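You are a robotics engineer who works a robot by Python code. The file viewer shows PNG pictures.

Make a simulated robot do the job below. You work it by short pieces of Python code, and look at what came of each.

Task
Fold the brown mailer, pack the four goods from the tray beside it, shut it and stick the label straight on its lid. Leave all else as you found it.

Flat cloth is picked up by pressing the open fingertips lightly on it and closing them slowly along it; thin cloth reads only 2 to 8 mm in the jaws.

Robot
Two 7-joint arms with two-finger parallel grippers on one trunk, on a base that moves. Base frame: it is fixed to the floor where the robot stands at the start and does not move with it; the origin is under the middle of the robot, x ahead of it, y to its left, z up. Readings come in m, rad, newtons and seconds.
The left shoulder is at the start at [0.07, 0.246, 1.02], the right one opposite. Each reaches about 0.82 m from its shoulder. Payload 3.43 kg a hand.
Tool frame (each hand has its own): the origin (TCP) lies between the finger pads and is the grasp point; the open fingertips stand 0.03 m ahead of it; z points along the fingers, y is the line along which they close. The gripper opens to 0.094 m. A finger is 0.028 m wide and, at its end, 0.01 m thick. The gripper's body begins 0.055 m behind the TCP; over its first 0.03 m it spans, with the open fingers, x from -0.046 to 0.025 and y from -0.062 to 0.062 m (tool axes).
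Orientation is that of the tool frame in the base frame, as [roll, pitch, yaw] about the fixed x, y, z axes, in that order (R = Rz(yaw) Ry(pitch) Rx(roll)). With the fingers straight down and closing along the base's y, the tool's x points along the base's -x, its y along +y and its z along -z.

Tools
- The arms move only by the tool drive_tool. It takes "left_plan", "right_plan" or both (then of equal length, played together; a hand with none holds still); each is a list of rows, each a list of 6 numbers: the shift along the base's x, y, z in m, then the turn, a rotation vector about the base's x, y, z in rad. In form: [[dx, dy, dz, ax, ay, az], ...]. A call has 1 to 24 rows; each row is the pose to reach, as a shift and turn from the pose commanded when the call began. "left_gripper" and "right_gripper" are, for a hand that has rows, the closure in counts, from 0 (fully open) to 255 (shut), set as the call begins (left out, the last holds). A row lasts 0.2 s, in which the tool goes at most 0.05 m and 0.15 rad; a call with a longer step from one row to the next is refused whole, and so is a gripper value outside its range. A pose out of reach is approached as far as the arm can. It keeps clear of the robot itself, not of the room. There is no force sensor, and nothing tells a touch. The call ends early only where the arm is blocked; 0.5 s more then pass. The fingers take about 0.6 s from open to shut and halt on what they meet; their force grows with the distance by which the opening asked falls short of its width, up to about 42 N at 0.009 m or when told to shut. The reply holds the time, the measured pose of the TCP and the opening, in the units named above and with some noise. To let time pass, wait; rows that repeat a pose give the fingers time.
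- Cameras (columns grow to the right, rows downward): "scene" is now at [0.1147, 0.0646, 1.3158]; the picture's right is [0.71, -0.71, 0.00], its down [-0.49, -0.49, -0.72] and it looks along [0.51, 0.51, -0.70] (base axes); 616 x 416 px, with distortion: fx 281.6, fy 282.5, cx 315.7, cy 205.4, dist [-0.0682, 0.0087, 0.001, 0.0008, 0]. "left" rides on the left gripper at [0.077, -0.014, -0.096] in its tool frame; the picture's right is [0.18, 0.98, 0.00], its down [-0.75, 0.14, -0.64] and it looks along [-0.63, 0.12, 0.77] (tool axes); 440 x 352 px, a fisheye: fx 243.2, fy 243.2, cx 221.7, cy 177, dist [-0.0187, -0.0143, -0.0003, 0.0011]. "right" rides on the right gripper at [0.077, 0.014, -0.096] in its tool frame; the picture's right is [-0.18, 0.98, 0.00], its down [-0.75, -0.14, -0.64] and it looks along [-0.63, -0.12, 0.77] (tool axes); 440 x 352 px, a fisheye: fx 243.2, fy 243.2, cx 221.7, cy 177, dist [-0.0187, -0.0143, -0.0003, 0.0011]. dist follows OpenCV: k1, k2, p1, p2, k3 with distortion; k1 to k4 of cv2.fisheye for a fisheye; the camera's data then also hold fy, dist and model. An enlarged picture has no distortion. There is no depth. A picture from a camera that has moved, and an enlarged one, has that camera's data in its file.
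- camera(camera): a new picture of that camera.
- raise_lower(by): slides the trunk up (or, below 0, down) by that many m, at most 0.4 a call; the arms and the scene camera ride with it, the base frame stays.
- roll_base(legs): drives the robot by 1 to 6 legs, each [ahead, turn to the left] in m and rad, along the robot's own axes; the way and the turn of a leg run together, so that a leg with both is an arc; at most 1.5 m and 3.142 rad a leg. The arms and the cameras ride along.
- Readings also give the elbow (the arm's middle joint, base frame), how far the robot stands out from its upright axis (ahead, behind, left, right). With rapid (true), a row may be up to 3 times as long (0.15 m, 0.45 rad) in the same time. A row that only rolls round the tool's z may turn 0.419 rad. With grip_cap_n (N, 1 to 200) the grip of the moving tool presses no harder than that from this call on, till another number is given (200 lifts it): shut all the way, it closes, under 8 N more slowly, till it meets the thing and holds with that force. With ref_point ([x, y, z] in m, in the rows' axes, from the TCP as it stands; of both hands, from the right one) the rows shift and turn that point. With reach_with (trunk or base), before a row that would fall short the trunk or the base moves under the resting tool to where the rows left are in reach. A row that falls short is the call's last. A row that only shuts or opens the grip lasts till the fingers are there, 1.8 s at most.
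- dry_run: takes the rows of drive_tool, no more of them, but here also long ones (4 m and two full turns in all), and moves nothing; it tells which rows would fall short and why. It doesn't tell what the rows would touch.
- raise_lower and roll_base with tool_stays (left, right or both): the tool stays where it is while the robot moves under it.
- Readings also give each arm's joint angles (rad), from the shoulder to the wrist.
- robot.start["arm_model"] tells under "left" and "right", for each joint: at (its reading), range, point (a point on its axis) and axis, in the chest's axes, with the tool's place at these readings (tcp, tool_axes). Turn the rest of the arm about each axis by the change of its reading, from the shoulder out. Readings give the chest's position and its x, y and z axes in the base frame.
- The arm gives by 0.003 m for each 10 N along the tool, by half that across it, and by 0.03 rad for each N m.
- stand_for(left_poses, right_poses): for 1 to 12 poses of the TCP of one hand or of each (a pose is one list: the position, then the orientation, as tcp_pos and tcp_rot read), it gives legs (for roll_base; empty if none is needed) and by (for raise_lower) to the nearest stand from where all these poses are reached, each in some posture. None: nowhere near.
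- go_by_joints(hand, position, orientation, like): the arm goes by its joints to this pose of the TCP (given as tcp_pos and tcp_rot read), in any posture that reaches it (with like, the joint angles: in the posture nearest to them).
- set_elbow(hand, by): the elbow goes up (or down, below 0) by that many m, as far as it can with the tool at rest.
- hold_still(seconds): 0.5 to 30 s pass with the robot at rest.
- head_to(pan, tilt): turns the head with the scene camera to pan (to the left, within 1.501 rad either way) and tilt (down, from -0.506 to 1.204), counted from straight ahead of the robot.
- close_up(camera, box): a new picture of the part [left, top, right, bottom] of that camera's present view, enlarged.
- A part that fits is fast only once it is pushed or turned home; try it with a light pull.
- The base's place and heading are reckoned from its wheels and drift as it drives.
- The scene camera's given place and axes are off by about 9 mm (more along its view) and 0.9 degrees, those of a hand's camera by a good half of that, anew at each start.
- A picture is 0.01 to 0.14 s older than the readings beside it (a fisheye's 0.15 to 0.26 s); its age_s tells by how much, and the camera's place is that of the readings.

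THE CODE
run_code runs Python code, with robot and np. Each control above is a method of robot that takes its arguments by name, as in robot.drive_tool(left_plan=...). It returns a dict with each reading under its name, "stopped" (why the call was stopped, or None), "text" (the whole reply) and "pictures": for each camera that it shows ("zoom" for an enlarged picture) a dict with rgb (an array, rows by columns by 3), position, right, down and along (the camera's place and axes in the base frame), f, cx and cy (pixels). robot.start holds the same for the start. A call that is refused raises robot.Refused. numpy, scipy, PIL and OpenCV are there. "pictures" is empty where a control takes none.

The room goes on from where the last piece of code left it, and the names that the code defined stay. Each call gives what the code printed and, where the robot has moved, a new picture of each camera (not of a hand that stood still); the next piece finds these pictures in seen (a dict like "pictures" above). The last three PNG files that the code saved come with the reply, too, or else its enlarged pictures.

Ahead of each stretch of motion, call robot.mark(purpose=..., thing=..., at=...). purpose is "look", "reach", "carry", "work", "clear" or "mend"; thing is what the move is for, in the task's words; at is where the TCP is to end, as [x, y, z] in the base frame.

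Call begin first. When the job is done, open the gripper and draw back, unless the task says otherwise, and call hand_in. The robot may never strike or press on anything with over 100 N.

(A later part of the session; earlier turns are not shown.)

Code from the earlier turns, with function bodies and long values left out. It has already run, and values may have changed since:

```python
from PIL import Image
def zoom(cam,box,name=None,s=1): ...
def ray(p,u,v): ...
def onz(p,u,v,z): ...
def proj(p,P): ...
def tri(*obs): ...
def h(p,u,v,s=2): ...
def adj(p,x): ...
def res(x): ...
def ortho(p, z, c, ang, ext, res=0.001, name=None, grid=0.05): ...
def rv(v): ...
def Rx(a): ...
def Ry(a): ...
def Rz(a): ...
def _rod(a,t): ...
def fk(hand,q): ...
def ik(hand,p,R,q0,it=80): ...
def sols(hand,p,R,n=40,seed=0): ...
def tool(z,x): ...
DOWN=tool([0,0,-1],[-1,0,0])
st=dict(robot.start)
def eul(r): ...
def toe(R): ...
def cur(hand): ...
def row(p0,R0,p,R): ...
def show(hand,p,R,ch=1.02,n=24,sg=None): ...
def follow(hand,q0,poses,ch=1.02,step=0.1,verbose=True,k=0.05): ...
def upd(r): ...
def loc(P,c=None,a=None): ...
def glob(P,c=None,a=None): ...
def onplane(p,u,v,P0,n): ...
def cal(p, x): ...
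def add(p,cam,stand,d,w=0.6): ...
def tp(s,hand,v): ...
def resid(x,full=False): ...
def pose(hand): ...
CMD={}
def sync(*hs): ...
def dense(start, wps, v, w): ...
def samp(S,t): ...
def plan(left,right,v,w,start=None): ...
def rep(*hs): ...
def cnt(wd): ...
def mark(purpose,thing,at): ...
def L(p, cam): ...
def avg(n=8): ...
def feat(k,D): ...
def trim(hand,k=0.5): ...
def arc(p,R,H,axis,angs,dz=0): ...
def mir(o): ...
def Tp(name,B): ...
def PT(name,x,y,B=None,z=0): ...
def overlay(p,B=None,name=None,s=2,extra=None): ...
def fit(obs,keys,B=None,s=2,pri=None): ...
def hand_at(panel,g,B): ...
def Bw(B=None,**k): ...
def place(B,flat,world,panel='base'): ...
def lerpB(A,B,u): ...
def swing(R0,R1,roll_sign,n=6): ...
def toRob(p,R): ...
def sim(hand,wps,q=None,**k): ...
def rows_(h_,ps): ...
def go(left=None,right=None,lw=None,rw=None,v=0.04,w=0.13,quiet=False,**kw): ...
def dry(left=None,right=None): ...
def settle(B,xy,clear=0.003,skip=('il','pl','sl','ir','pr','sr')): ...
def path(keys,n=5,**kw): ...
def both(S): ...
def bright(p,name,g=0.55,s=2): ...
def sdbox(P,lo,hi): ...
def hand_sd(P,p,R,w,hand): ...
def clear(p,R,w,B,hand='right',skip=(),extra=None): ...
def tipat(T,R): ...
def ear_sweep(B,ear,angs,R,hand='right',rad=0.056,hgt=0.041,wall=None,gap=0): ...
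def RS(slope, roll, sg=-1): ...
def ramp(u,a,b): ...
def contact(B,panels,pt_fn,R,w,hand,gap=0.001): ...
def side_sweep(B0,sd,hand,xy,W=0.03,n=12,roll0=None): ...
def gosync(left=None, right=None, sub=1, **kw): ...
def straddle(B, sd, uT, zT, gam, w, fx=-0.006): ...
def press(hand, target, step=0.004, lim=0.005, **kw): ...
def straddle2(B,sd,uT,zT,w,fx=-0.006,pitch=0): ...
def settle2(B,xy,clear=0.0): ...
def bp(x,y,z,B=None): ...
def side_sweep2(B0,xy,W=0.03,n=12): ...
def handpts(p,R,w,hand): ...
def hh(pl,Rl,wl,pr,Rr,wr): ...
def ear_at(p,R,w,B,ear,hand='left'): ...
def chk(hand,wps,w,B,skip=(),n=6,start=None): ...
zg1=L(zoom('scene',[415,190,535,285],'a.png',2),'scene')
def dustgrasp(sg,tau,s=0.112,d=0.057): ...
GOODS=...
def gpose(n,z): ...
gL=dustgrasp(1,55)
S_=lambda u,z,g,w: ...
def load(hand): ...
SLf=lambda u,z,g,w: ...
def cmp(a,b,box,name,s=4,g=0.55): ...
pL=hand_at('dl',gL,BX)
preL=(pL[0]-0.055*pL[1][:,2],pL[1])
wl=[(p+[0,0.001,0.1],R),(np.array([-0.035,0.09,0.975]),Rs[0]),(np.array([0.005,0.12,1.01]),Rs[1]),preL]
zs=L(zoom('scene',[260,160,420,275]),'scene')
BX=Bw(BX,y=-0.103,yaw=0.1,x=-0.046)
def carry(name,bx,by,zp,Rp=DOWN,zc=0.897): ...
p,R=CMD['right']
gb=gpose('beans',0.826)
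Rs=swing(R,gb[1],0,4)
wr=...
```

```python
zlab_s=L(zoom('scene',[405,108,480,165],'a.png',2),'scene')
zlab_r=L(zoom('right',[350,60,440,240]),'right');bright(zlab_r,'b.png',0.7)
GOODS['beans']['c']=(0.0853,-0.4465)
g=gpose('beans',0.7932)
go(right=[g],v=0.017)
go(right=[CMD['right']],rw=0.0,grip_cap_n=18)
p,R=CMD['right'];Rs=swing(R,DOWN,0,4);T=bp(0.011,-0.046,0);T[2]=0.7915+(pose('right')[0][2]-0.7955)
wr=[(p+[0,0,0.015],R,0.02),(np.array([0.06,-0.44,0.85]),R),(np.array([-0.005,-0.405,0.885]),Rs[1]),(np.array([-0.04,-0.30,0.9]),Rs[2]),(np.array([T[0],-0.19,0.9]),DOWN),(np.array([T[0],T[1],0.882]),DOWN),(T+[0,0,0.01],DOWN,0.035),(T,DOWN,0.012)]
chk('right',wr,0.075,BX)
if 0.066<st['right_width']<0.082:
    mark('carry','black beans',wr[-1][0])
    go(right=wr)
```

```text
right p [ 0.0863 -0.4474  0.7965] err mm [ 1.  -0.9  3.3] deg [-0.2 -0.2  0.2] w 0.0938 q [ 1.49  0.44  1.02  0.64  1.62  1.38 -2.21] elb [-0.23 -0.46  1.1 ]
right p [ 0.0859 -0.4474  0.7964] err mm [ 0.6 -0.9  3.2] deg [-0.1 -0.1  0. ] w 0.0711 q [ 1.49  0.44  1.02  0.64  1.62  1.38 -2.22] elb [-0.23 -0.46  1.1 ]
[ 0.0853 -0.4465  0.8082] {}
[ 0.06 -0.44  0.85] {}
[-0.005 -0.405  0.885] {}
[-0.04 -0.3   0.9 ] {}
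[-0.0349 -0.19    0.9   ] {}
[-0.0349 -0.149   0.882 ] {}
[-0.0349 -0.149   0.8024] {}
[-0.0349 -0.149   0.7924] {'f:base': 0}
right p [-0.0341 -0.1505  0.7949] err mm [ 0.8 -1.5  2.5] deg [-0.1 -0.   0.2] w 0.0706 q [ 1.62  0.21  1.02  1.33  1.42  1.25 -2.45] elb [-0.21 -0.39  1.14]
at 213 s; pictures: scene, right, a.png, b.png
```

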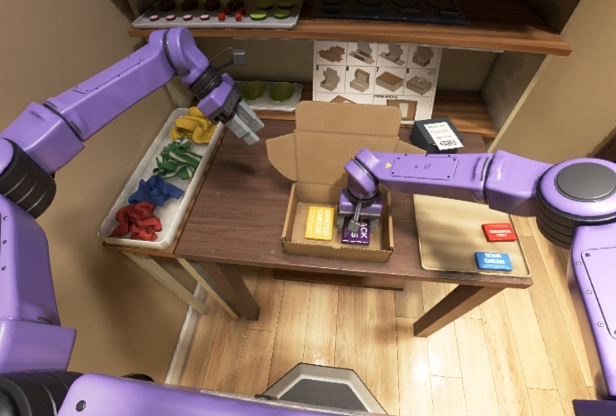

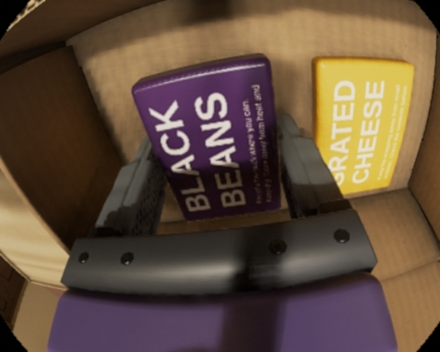

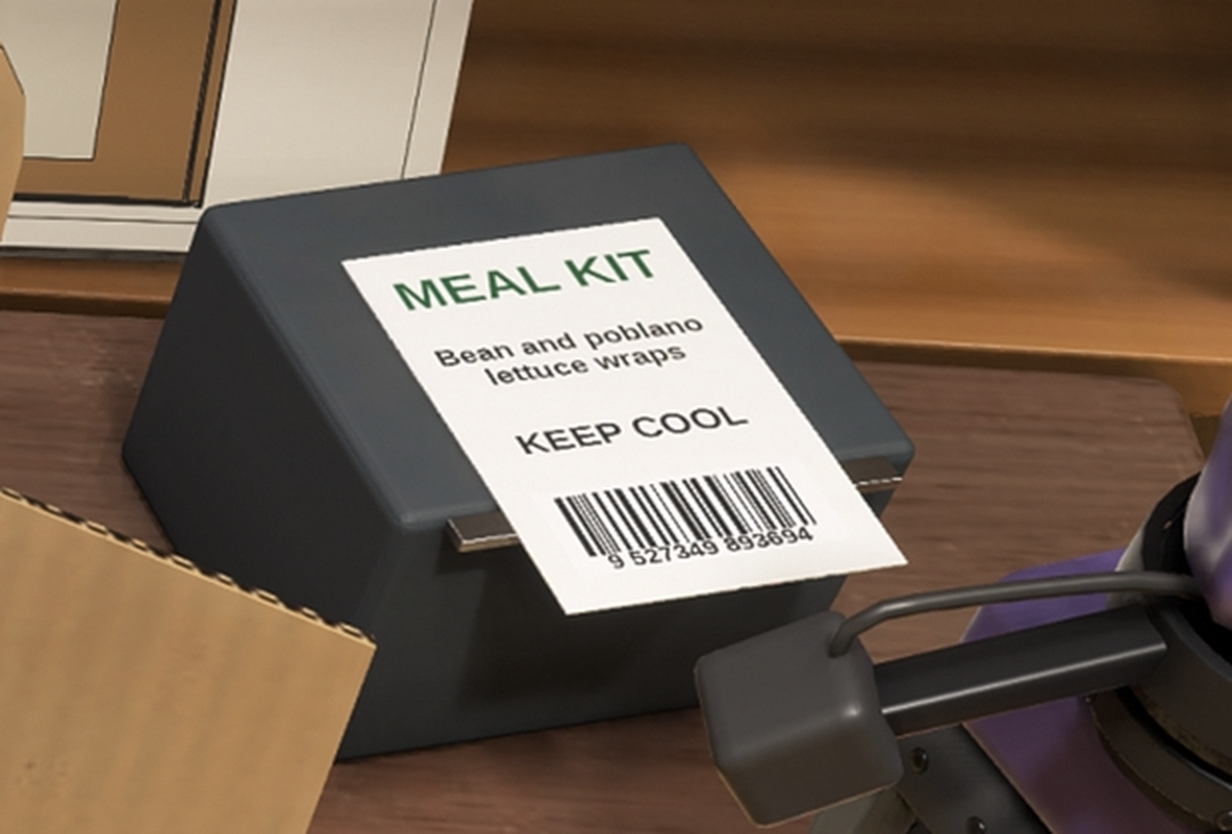

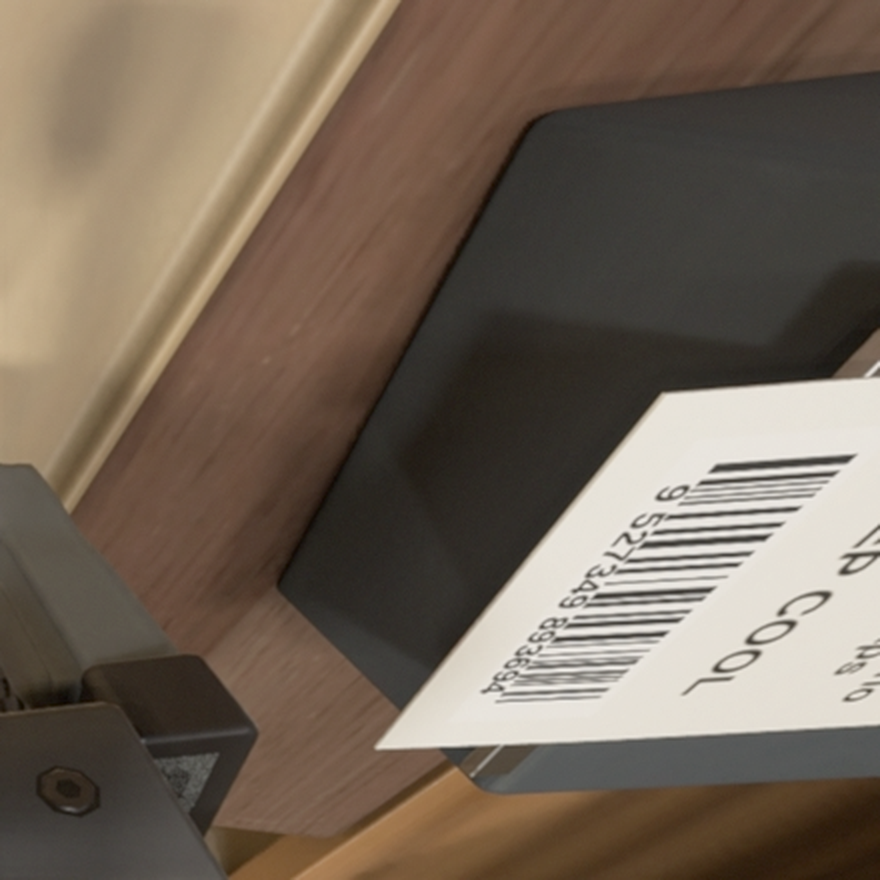

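```python
zbox_r=L(robot.camera(camera='right')['pictures']['right'],'right')
p,R=CMD['right'];g=gpose('chili',0.7935);Rs=swing(R,g[1],0,4)
wr=[(p+[0,0,0.002],R,0.002),(p+[0,0,0.025],R,0.025),(np.array([p[0],p[1]-0.008,0.88]),R),(np.array([-0.04,-0.22,0.895]),R),(np.array([-0.04,-0.34,0.89]),Rs[0]),(np.array([-0.03,-0.46,0.868]),Rs[2]),(g[0]+[0,0.004,0.04],g[1]),(g[0]+[0,0,0.012],g[1],0.03),g+(0.014,)]
chk('right',wr,0.082,BX)
if dry(right=wr):
    mark('reach','chili seasoning',g[0])
    go(right=wr,rw=0.082,v=0.045)
```

```text
[-0.0349 -0.149   0.7944] {'f:base': 1}
[-0.0349 -0.149   0.8174] {'f:base': 6}
[-0.0349 -0.157   0.88  ] {}
[-0.04  -0.22   0.895] {}
[-0.04 -0.34  0.89] {}
[-0.03  -0.46   0.868] {}
[-0.0195 -0.524   0.8335] {}
[-0.0195 -0.528   0.8055] {}
[-0.0195 -0.528   0.7935] {}
every row is in reach
right p [-0.0197 -0.5279  0.7951] err mm [-0.2  0.1  1.6] deg [ 0.1 -0.   0.1] w 0.0818 q [ 1.71  0.95  0.89  1.32  1.48  1.23 -1.76] elb [-0.31 -0.58  1.15]
at 218 s; pictures: scene, right
```

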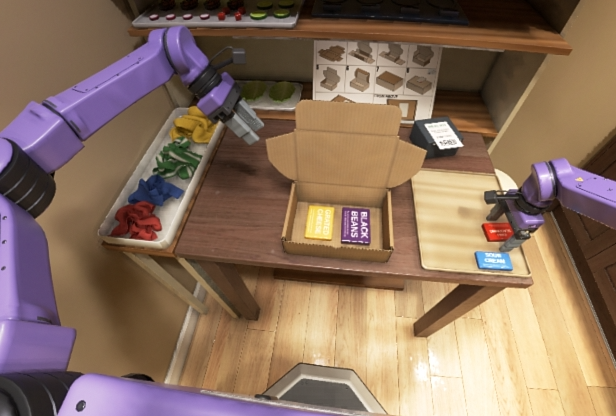

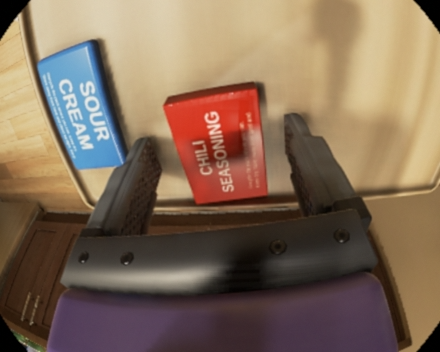

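```python
zr=L(zoom('right',[20,20,150,190]),'right')
ortho(zr,0.7775,[0,0],0,[-0.15,-0.06,-0.55,-0.43],0.000125,'a.png',grid=0.02)
zbs=L(zoom('scene',[295,195,380,255],'b.png',2),'scene')
Image.fromarray(zbox_r['rgb']).resize((880,704),Image.LANCZOS).save('c.png')
```

```text
at 218 s; pictures: a.png, b.png, c.png
```

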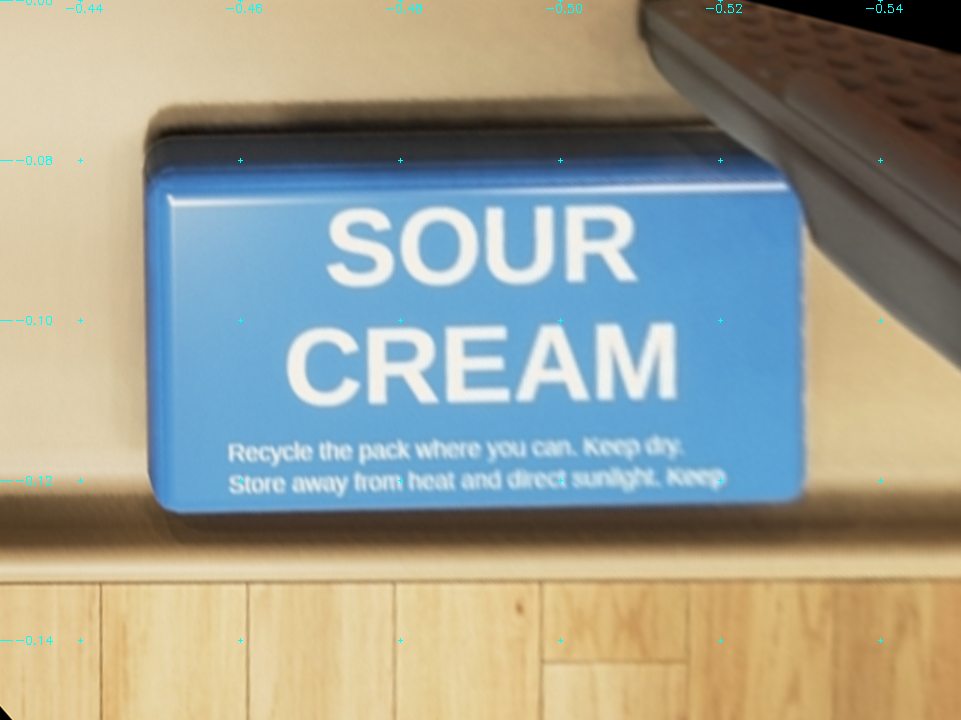

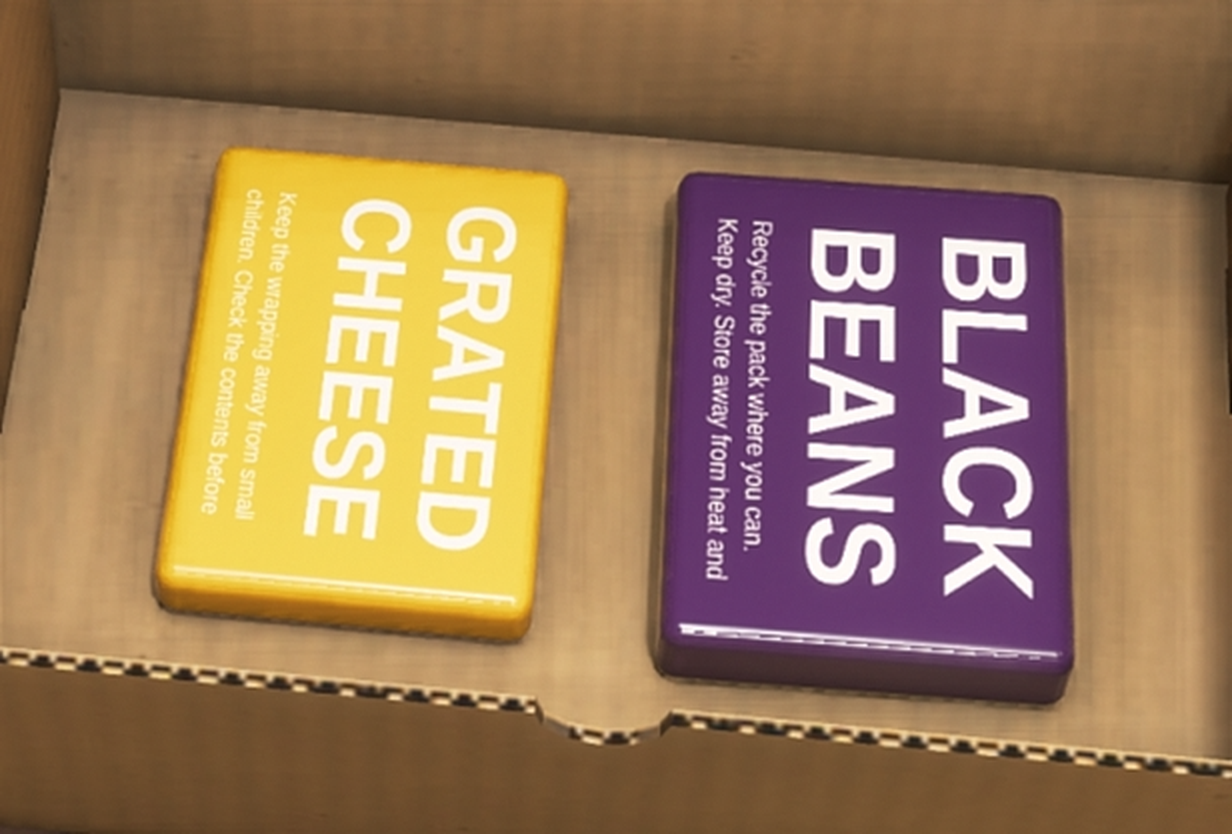

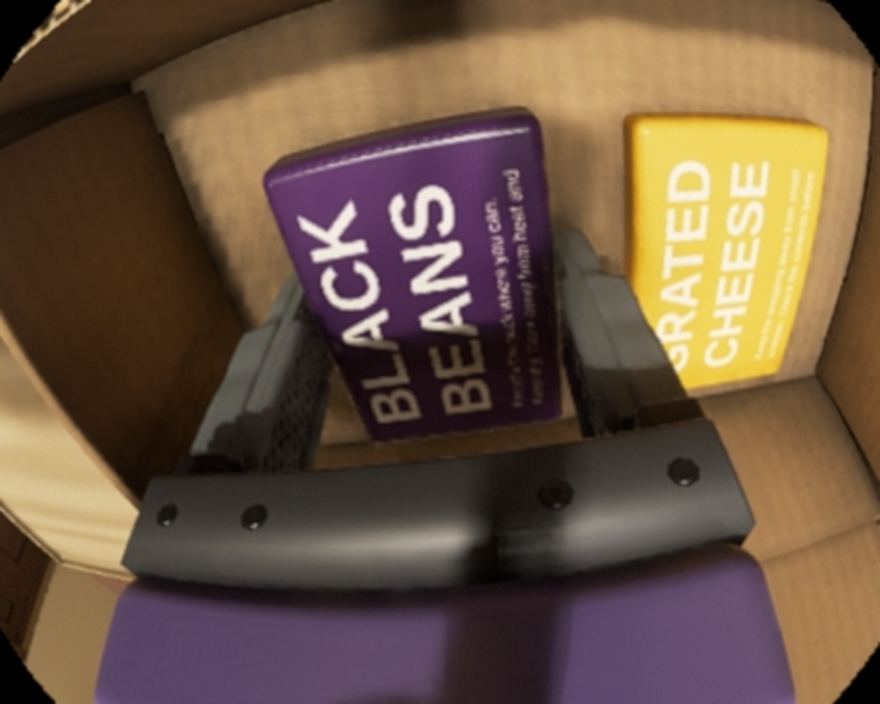

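```python
for nme,a,b in [('cheese E1',(304,534),(768,161)),('cheese E2',(377,540),(733,162)),('beans K',(1034,598),(298,217)),('beans K2',(944,594),(354,201)),('beans B',(1028,242),(378,423))]:
    print(nme,*tri(h(zbs,*a),h(zbox_r,*b)))
print(tri(h(zg1,878,632),(zr,*proj(zr,np.array([-0.06-399*0.000125,-0.43-677*0.000125,0.7775]))[0])))
```

```text
cheese E1 [-0.0704 -0.0468  0.7746] [0.0, 0.0]
cheese E2 [-0.0705 -0.0602  0.7753] [0.0002, 0.0002]
beans K [-0.0712 -0.1806  0.7761] [0.0005, 0.0005]
beans K2 [-0.0718 -0.1644  0.7756] [0.0005, 0.0005]
beans B [ 0.002  -0.1778  0.7835] [0.0008, 0.0008]
(array([-0.1113, -0.5161,  0.7761]), [0.0006, 0.0006])
at 218 s; pictures: none, as the robot has not moved
```

```python
go(right=[CMD['right']],rw=0.0,grip_cap_n=14)
p,R=CMD['right'];Rs=swing(R,DOWN,0,4);T=bp(0.012,0.047,0);T[2]=0.8042
wr=[(p+[0,0,0.014],R,0.02),(np.array([-0.025,-0.49,0.85]),R),(np.array([-0.035,-0.39,0.885]),Rs[1]),(np.array([-0.038,-0.28,0.897]),Rs[2]),(np.array([T[0],-0.16,0.895]),DOWN),(np.array([T[0],T[1],0.845]),DOWN),(T+[0,0,0.008],DOWN,0.03),(T,DOWN,0.012)]
chk('right',wr,0.05,BX)
if 0.042<st['right_width']<0.056:
    mark('carry','chili seasoning',wr[-1][0])
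    go(right=wr,v=0.045)
```

```text
right p [-0.0193 -0.5277  0.7951] err mm [0.2 0.3 1.6] deg [ 0.1 -0.   0.1] w 0.0491 q [ 1.71  0.95  0.89  1.32  1.48  1.23 -1.77] elb [-0.31 -0.57  1.15]
[-0.0195 -0.528   0.8075] {}
[-0.025 -0.49   0.85 ] {}
[-0.035 -0.39   0.885] {}
[-0.038 -0.28   0.897] {'B:dr': 15}
[-0.0341 -0.16    0.895 ] {}
[-0.0341 -0.056   0.845 ] {}
[-0.0341 -0.056   0.8122] {}
[-0.0341 -0.056   0.8042] {}
right p [-0.0348 -0.0539  0.8081] err mm [-0.7  2.1  3.9] deg [ 0.2 -0.1  0. ] w 0.049 q [ 1.58 -0.07  1.07  1.07  1.46  1.35 -2.46] elb [-0.21 -0.31  1.13]
at 224 s; pictures: scene, right
```

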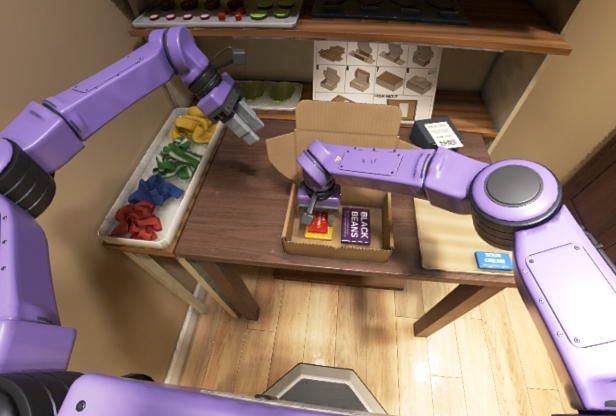

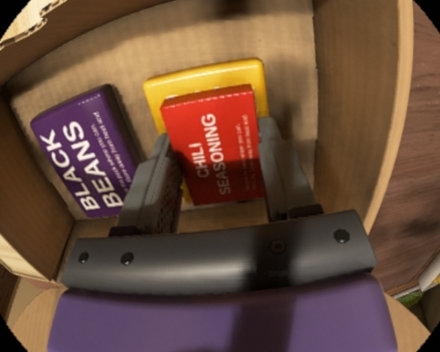

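```python
GOODS['cream']['c']=(-0.104,-0.4902);GOODS['cream']['yaw']=0.8
p,R=CMD['right'];g=gpose('cream',0.822)
mark('clear','chili seasoning',[-0.04,-0.16,0.892])
go(right=[(p+[0,0,0.004],R,0.004),(p+[0,0,0.03],R,0.026),(np.array([p[0],p[1]-0.03,0.875]),R),(np.array([-0.04,-0.16,0.892]),R)],rw=0.06,v=0.045,quiet=True)
wr=[(np.array([-0.06,-0.30,0.89]),R),(np.array([-0.095,-0.45,0.86]),g[1]),(g[0]+[0,0,0.008],g[1]),g]
mark('reach','sour cream',gpose('cream',0.795)[0])
go(right=wr,rw=0.094,v=0.045)
zr=L(robot.camera(camera='right')['pictures']['right'],'right')
ortho(zr,0.778,[0,0],0,[-0.15,-0.06,-0.56,-0.42],0.000125,'a.png',grid=0.02)
```

```text
right p [-0.1048 -0.4875  0.8225] err mm [-0.8  2.7  0.5] deg [ 0.2 -0.2  0.3] w 0.0936 q [ 2.    1.18  0.69  1.81  1.28  1.25 -2.97] elb [-0.37 -0.61  1.17]
at 228 s; pictures: scene, right, a.png
```

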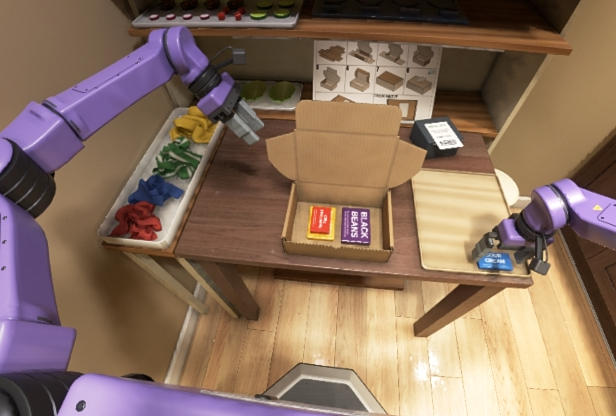

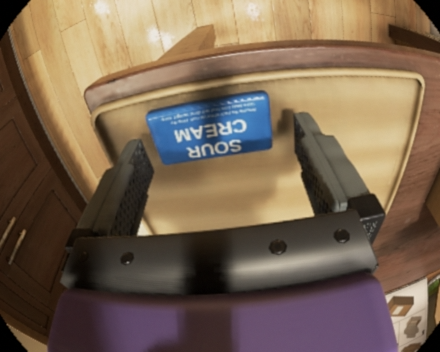

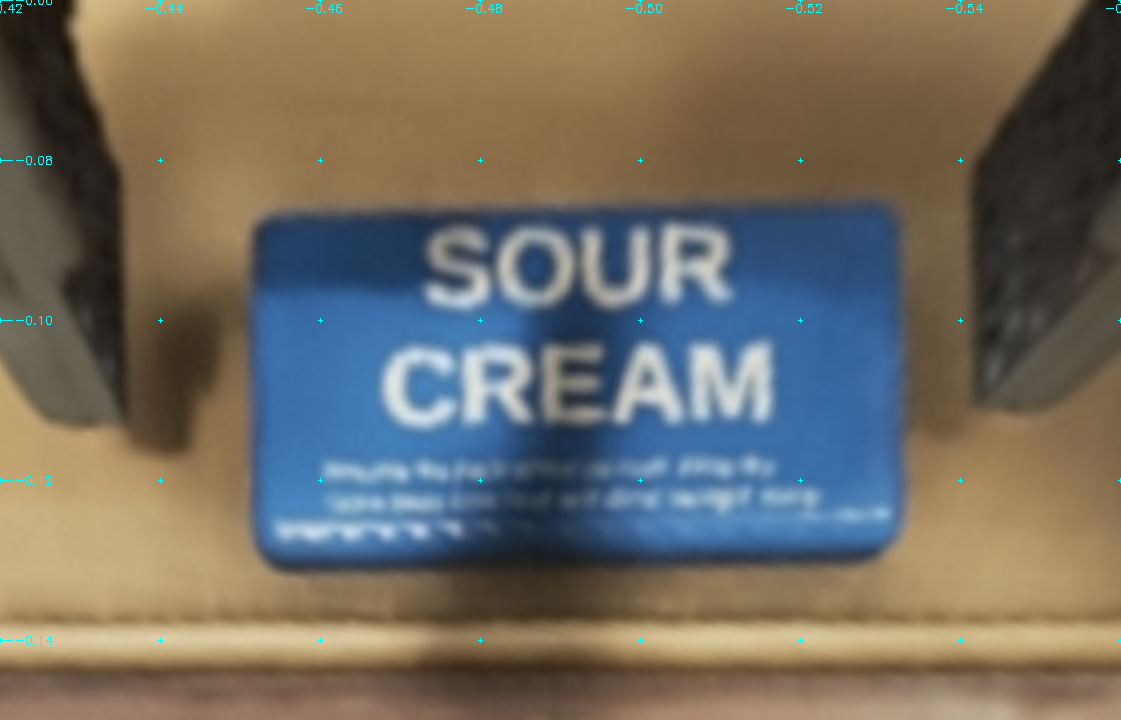

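```python
g=(np.array([-0.1055,-0.4935,0.7948]),Rz(0.3)@DOWN)
go(right=[(g[0]+[0,0,0.018],g[1],0.01),g],v=0.018)
if load('right')<0.0045:
    go(right=[CMD['right']],rw=0.0,grip_cap_n=14)
    p,R=CMD['right'];T=bp(0.011,-0.044,0);T[2]=0.7795+(pose('right')[0][2]-0.7645)-0.002
    wr=[(p+[0,0,0.014],R,0.02),(np.array([-0.095,-0.46,0.85]),R),(np.array([-0.07,-0.37,0.885]),DOWN),(np.array([-0.045,-0.28,0.897]),DOWN),(np.array([T[0],-0.18,0.897]),DOWN),(np.array([T[0],T[1],0.875]),DOWN),(T+[0,0,0.008],DOWN,0.033),(T,DOWN,0.012)]
    chk('right',wr,0.083,BX)
    if 0.075<st['right_width']<0.088:
        mark('carry','sour cream',wr[-1][0])
        go(right=wr,v=0.045)
```

```text
right p [-0.1054 -0.4925  0.7964] err mm [0.1 1.  1.6] deg [ 0.  -0.1  0.4] w 0.0937 q [ 1.92  1.15  0.69  1.77  1.29  1.17 -2.94] elb [-0.36 -0.61  1.16]
right p [-0.1054 -0.4923  0.7966] err mm [0.1 1.2 1.8] deg [-0.  -0.   0.4] w 0.0809 q [ 1.92  1.15  0.69  1.77  1.29  1.17 -2.94] elb [-0.36 -0.61  1.16]
[-0.1055 -0.4935  0.8088] {}
[-0.095 -0.46   0.85 ] {}
[-0.07  -0.37   0.885] {}
[-0.045 -0.28   0.897] {}
[-0.0349 -0.18    0.897 ] {}
[-0.0349 -0.147   0.875 ] {}
[-0.0349 -0.147   0.8176] {}
[-0.0349 -0.147   0.8096] {}
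right p [-0.0348 -0.1462  0.8125] err mm [0.1 0.8 2.9] deg [-0.1 -0.2 -0. ] w 0.0801 q [ 1.68  0.21  1.02  1.36  1.45  1.28 -2.44] elb [-0.21 -0.39  1.15]
at 233 s; pictures: scene, right
```

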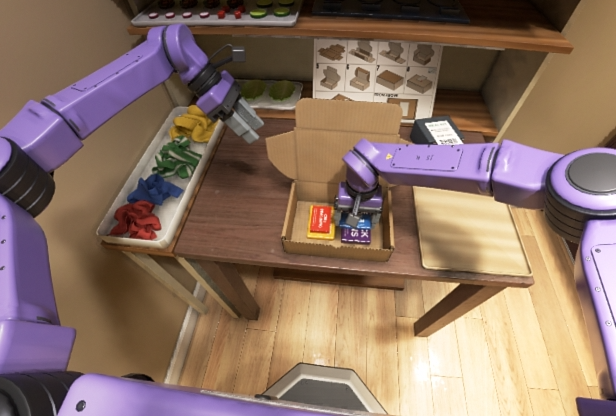

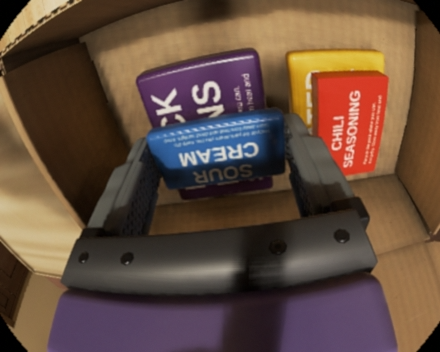

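```python
def lidseq(B,tau,s,d,rho_end=50,th=95):
    g={'left':dustgrasp(1,tau,s,d),'right':dustgrasp(-1,tau,s,d)}
    Bs_=[]
    for u in np.linspace(0,1,9): Bs_.append(Bw(B,dl=B['dl']+(th-B['dl'])*u,dr=B['dr']+(th-B['dr'])*u,back=B['back']+(87.5-B['back'])*u,lid=B['lid']+4*u))
    for u in np.linspace(0,1,7)[1:]: Bs_.append(Bw(Bs_[8],lid=Bs_[8]['lid']+(rho_end+2.5-Bs_[8]['lid'])*u))
    return g,Bs_,[hand_at('dl',g['left'],b) for b in Bs_],[hand_at('dr',g['right'],b) for b in Bs_]
for tau,s_,rho in((58,0.108,50),(55,0.108,48),(62,0.108,50)):
    g,Bs_,wl,wr=lidseq(BX,tau,s_,0.058,rho)
    print(tau,rho,wl[-1][0],wl[-1][1][:,2])
    print([clear(p,R,0.002,b,'left',skip=('dl',)) for (p,R),b in zip(wl,Bs_)])
    print('tuck',[(a,clear(*wl[-1],0.002,Bw(Bs_[-1],tuck=a),'left',skip=('dl',))) for a in(60,90,100,106)])
    pre=[(x[0][0]-0.055*x[0][1][:,2],x[0][1]) for x in(wl,wr)]
    p,R=CMD['right']
    dry(left=[pre[0]]*2+wl[::2],right=[(p+[0,-0.1,0.13],R),pre[1]]+wr[::2])
```

```text
58 50 [-0.1014  0.0034  0.8678] [ 0.9889  0.0479 -0.1407]
[{}, {}, {}, {}, {}, {}, {}, {}, {}, {}, {}, {}, {}, {}, {}]
tuck [(60, {'B:tuck': 12}), (90, {'f:tuck': 0}), (100, {'f:tuck': -5}), (106, {'f:tuck': -5})]
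every row is in reach
55 48 [-0.1005  0.0034  0.8716] [ 0.991   0.0517 -0.1235]
[{}, {}, {}, {}, {}, {}, {}, {}, {}, {}, {}, {}, {}, {}, {}]
tuck [(60, {}), (90, {'f:tuck': 2}), (100, {'f:tuck': -3}), (106, {'f:tuck': -5})]
every row is in reach
62 50 [-0.1012  0.0035  0.8692] [ 0.9769  0.0426 -0.2093]
[{}, {}, {}, {}, {}, {}, {}, {}, {}, {}, {}, {}, {}, {}, {}]
tuck [(60, {'B:tuck': 6}), (90, {'f:tuck': -3}), (100, {'f:tuck': -5}), (106, {'f:tuck': -7})]
every row is in reach
at 233 s; pictures: scene
```

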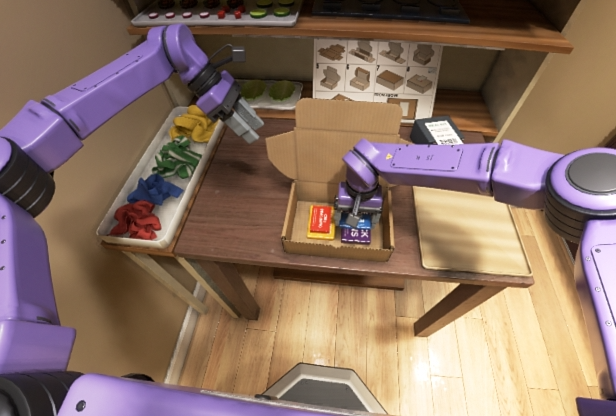

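```python
g,Bs_,wl,wr_=lidseq(BX,55,0.108,0.058,50)
preR=(wr_[0][0]-0.045*wr_[0][1][:,2],wr_[0][1])
p,R=CMD['right'];Rs=swing(R,preR[1],0,4)
w1=[(p+[0,0,0.003],R,0.003),(p+[0,0,0.03],R,0.027),(np.array([p[0]-0.003,p[1]-0.012,0.885]),R),(np.array([-0.042,-0.22,0.925]),Rs[0])]
w2=[(np.array([-0.035,-0.295,0.965]),Rs[1]),(np.array([0.0,-0.33,1.0]),Rs[2]),(preR[0]+[-0.012,-0.008,0.006],preR[1]),preR]
chk('right',w1,0.092,BX);chk('right',w2,0.06,BX,start=w1[-1])
if dry(right=w1+w2):
    mark('clear','sour cream',w1[-1][0])
    go(right=w1,rw=0.092,v=0.045,quiet=True)
    mark('reach','mailer dust flaps',preR[0])
    go(right=w2,rw=0.04,v=0.045)
    zs=L(zoom('scene',[240,90,440,275]),'scene');overlay(zs,BX,'a.png');
    zl=L(zoom('left',[160,0,350,150]),'left');overlay(zl,BX,'b.png');
    zr=L(zoom('right',[90,0,280,150]),'right');overlay(zr,BX,'c.png');
```

```text
[-0.0349 -0.147   0.8126] {}
[-0.0349 -0.147   0.8396] {}
[-0.0379 -0.159   0.885 ] {}
[-0.042 -0.22   0.925] {}
[-0.035 -0.295  0.965] {}
[ 0.   -0.33  1.  ] {}
[ 0.0359 -0.3186  1.0068] {}
[ 0.0479 -0.3106  1.0008] {}
every row is in reach
right p [ 0.0466 -0.3102  1.0011] err mm [-1.4  0.4  0.3] deg [0.2 0.1 0.2] w 0.0504 q [ 1.81  0.7   1.22  1.15  1.97  1.55 -1.71] elb [-0.26 -0.52  1.18]
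at 239 s; pictures: scene, right, a.png, b.png, c.png
```

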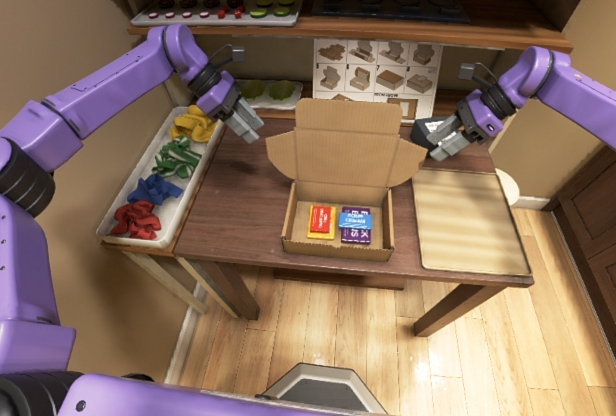

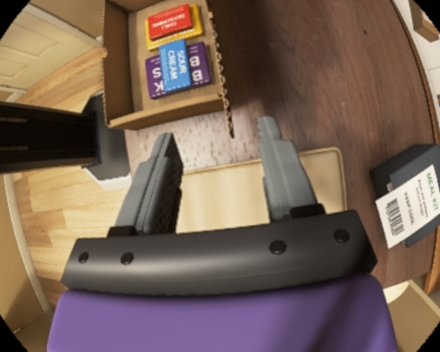

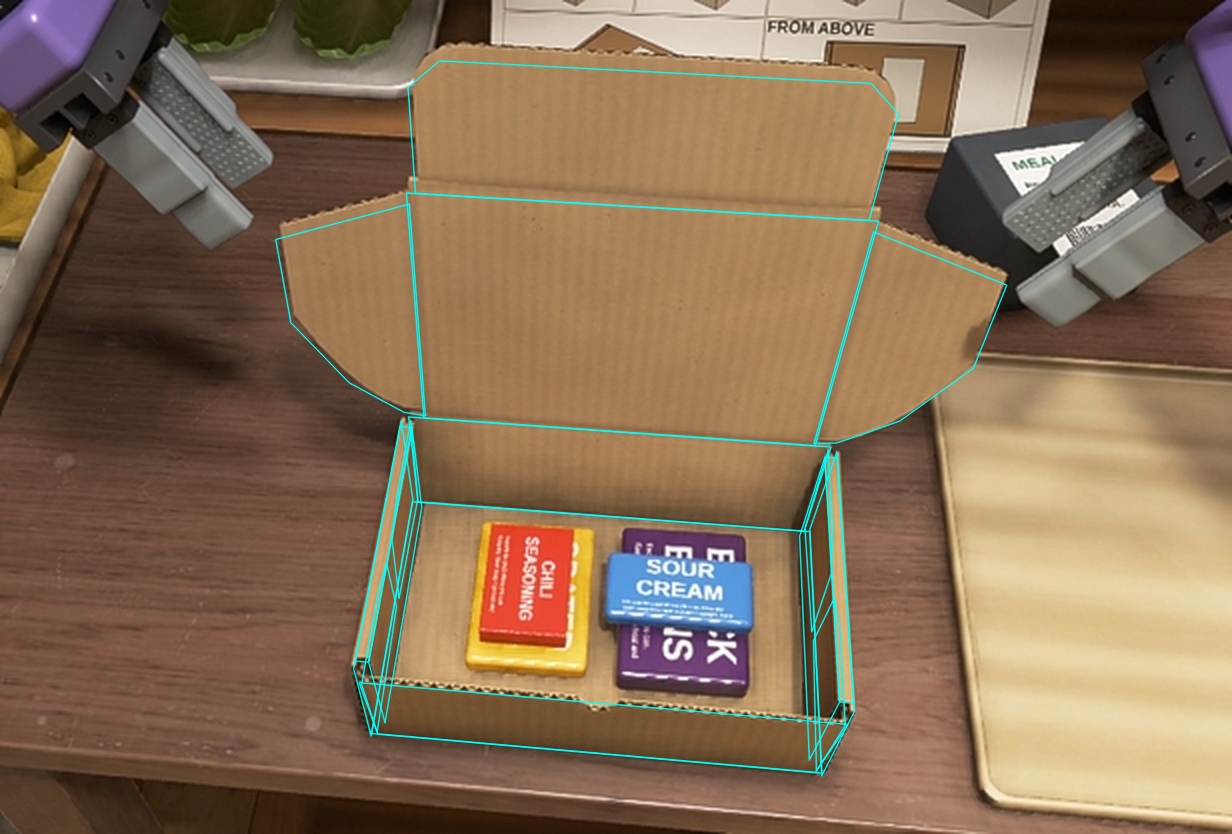

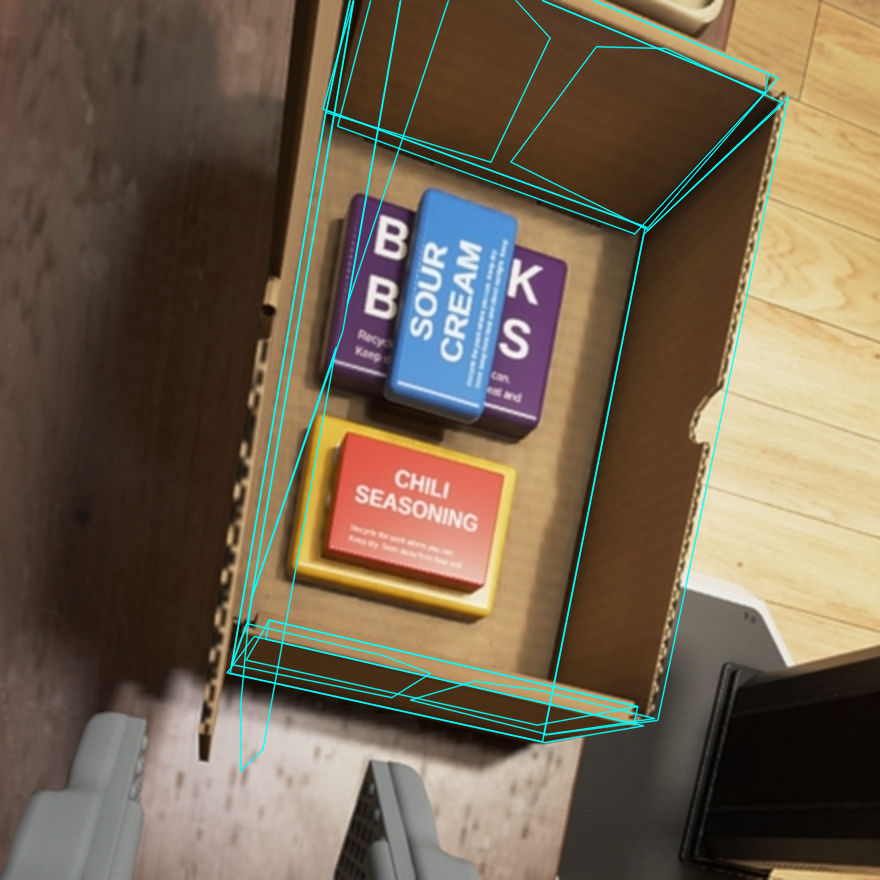

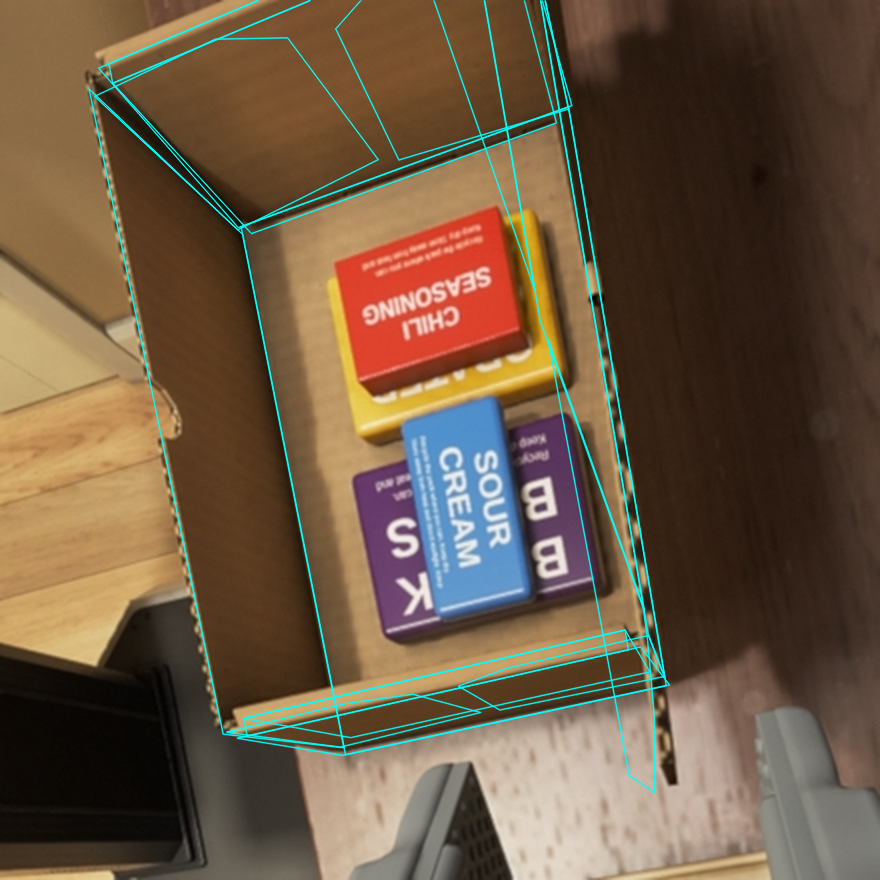

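```python
obs=[(zs,'lid',.3175,.1135,410,178),(zs,'lid',.3175,-.1135,881,209),(zs,'dl',.2855,.1827,281,225),(zs,'dr',.2855,-.1827,1007,274),(zs,'lid',.159,.1125,425,412),(zs,'lid',.159,-.1125,818,442),(zs,'front',-.158,.1225,360,678),(zs,'front',-.158,-.1225,848,719),(zs,'base',-.082,.125,372,733),(zs,'base',-.082,-.125,823,772),
(zl,'dl',.2855,.1827,205,760),(zl,'lid',.3175,.1135,272,278),(zl,'front',-.158,.1225,650,714),(zl,'front',-.158,-.1225,783,95),(zr,'dr',.2855,-.1827,672,785),(zr,'lid',.3175,-.1135,593,263),(zr,'front',-.158,-.1225,224,731),(zr,'front',-.158,.1225,90,76)]
B3=fit(obs,['x','y','z','yaw','front','back','lid','dl','dr'],BX)
overlay(zl,B3,'b.png');overlay(zr,B3,'c.png');
for nme,a,b in [('dl corner',h(zs,281,225),h(zl,205,760)),('dr corner',h(zs,1007,274),h(zr,672,785)),('lid L',h(zs,410,178),h(zl,272,278)),('lid R',h(zs,881,209),h(zr,593,263))]: print(nme,*tri(a,b))
print(PT('dl',.2855,.1827,B3),PT('dr',.2855,-.1827,B3),PT('lid',.3175,.1135,B3),PT('lid',.3175,-.1135,B3))
```

```text
{'x': -0.0444, 'y': -0.1023, 'z': 0.7663, 'yaw': -0.3, 'front': 85.3, 'back': 86.5, 'lid': -3.8, 'dl': 0.6, 'dr': 1.4} res [ 3.9  4.6  3.6  3.6  1.   2.   4.   2.2  2.9  1.2 11.6  8.8  2.7  4.3  9.7 10.5  1.9  3.4]
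dl corner [0.0584 0.0822 0.9634] [0.0023, 0.0023]
dr corner [ 0.055  -0.2882  0.9648] [0.0009, 0.0009]
lid L [0.0621 0.0087 0.9986] [0.0023, 0.0023]
lid R [ 0.0586 -0.2156  1.0006] [0.003, 0.003]
[0.0577 0.0799 0.9697] [ 0.0549 -0.2855  0.9698] [0.0622 0.0107 1.0013] [ 0.061  -0.2163  1.0013]
at 239 s; pictures: b.png, c.png
```

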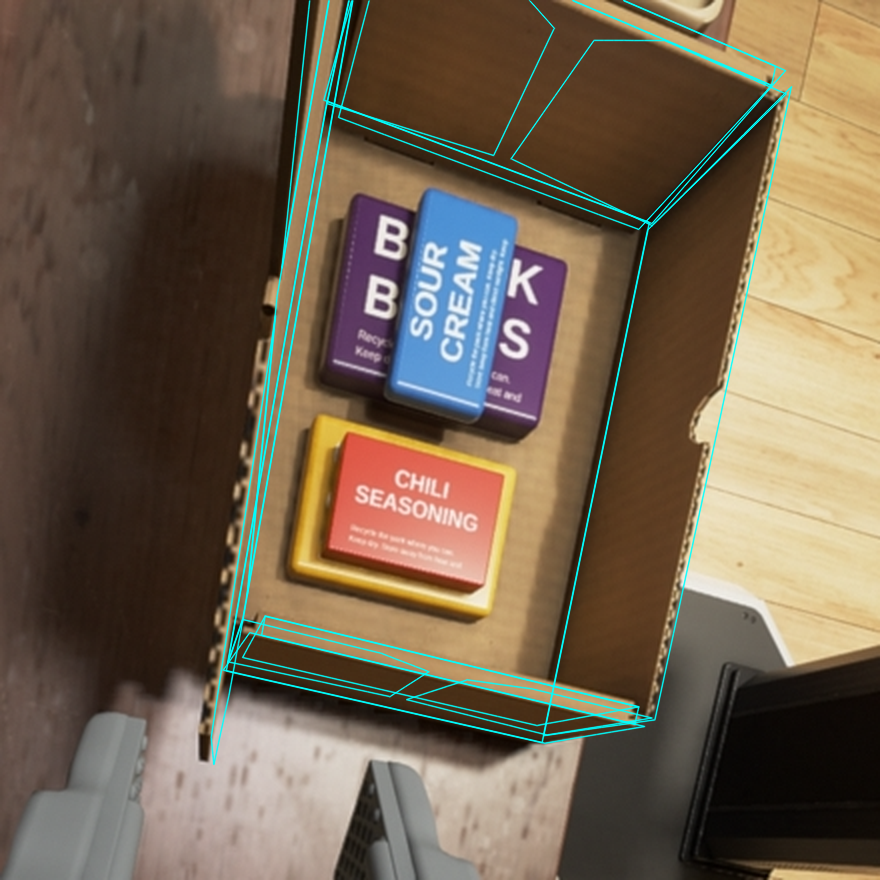

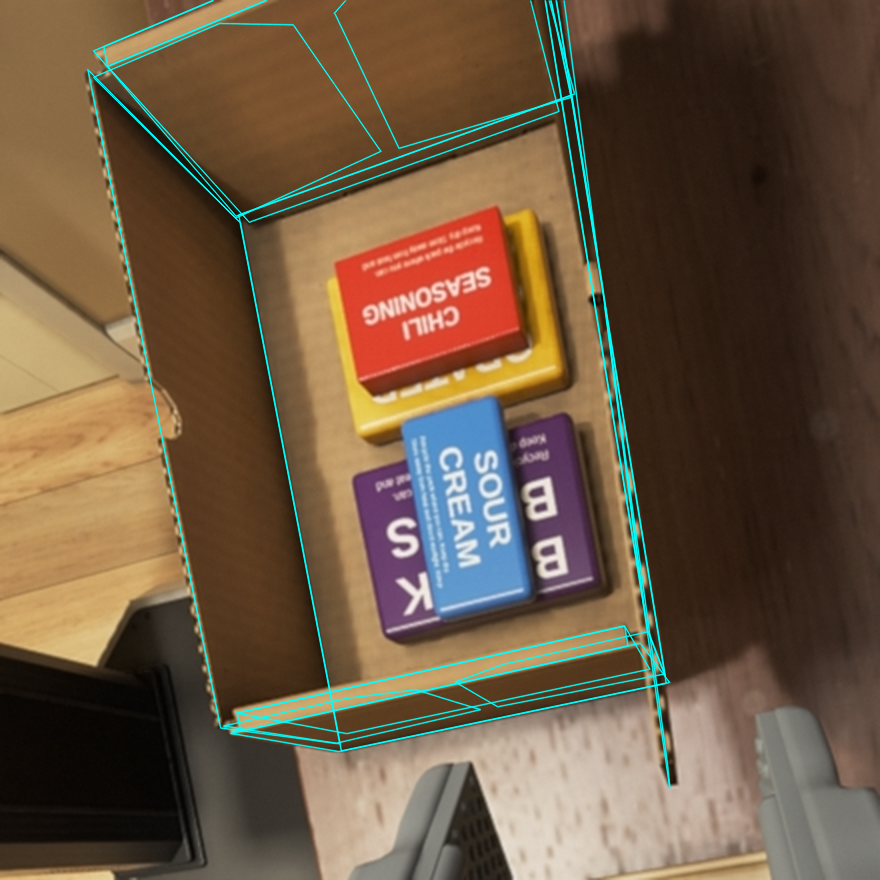

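```python
B3=fit(obs,['x','y','yaw','front','back','lid','dl','dr'],Bw(B3,z=0.7619))
BX=Bw(B3)
def lidseq(B,tau,s,d,rho_end=50,th=95):
    g={'left':dustgrasp(1,tau,s,d),'right':dustgrasp(-1,tau,s,d)}
    Bs_=[]
    for u in np.linspace(0,1,9): Bs_.append(Bw(B,dl=B['dl']+(th-B['dl'])*u,dr=B['dr']+(th-B['dr'])*u,back=B['back']+(87.8-B['back'])*min(1,2*u),lid=B['lid']+(5-B['lid'])*u))
    for u in np.linspace(0,1,7)[1:]: Bs_.append(Bw(Bs_[8],lid=Bs_[8]['lid']+(rho_end+2.2-Bs_[8]['lid'])*u))
    return g,Bs_,[hand_at('dl',g['left'],b) for b in Bs_],[hand_at('dr',g['right'],b) for b in Bs_]
GD,BsD,wlD,wrD=lidseq(BX,55,0.108,0.059,50)
print(wlD[0][0],wrD[0][0],PT('dl',.2855,.1827,BX),PT('dr',.2855,-.1827,BX))
zt0l=L(zoom('left',[225,15,305,55]),'left');zt0r=L(zoom('right',[135,15,220,60]),'right')
Image.fromarray(np.hstack([bright(zt0l,None,0.55) if False else np.array(Image.fromarray((255*(x['rgb']/255.)**0.55).astype(np.uint8)).resize((700,700),Image.LANCZOS)) for x in(zt0l,zt0r)])).save('a.png')
mark('reach','mailer dust flaps',wrD[0][0])
bk=lambda w_,d_: (w_[0]-d_*w_[1][:,2],w_[1])
go(left=[bk(wlD[0],0.03),wlD[0]],right=[bk(wrD[0],0.03),wrD[0]],lw=0.018,rw=0.018,v=0.018,grip_cap_n=40)
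zl=L(robot.camera(camera='left')['pictures']['left'],'left');overlay(zl,BX,'b.png');
zr=L(robot.camera(camera='right')['pictures']['right'],'right');overlay(zr,BX,'c.png');
```

```text
{'x': -0.0419, 'y': -0.1022, 'yaw': -0.3, 'front': 82.6, 'back': 85.5, 'lid': -1.5, 'dl': 1.3, 'dr': 2.1} res [ 0.6  2.5  0.6  1.7  1.   2.9  1.4  1.8  3.3  2.2 10.3 16.8  3.9  1.9  9.2 18.9  1.   2.9]
[0.0575 0.0803 0.9635] [ 0.0545 -0.2856  0.9636] [0.0577 0.08   0.9656] [ 0.0547 -0.2853  0.9657]
left p [0.0577 0.0788 0.9633] err mm [ 0.2 -1.4 -0.2] deg [-0.2  0.1 -0.3] w 0.0183 q [ 1.61  0.69  1.44  1.1   1.78  1.6  -1.68] elb [-0.25  0.3   1.15]
right p [ 0.0545 -0.2863  0.9641] err mm [ 0.  -0.7  0.5] deg [-0.  -0.2  0.2] w 0.0182 q [ 1.74  0.63  1.22  1.1   1.99  1.5  -1.67] elb [-0.25 -0.5   1.17]
at 240 s; pictures: scene, right, left, a.png, b.png, c.png
```

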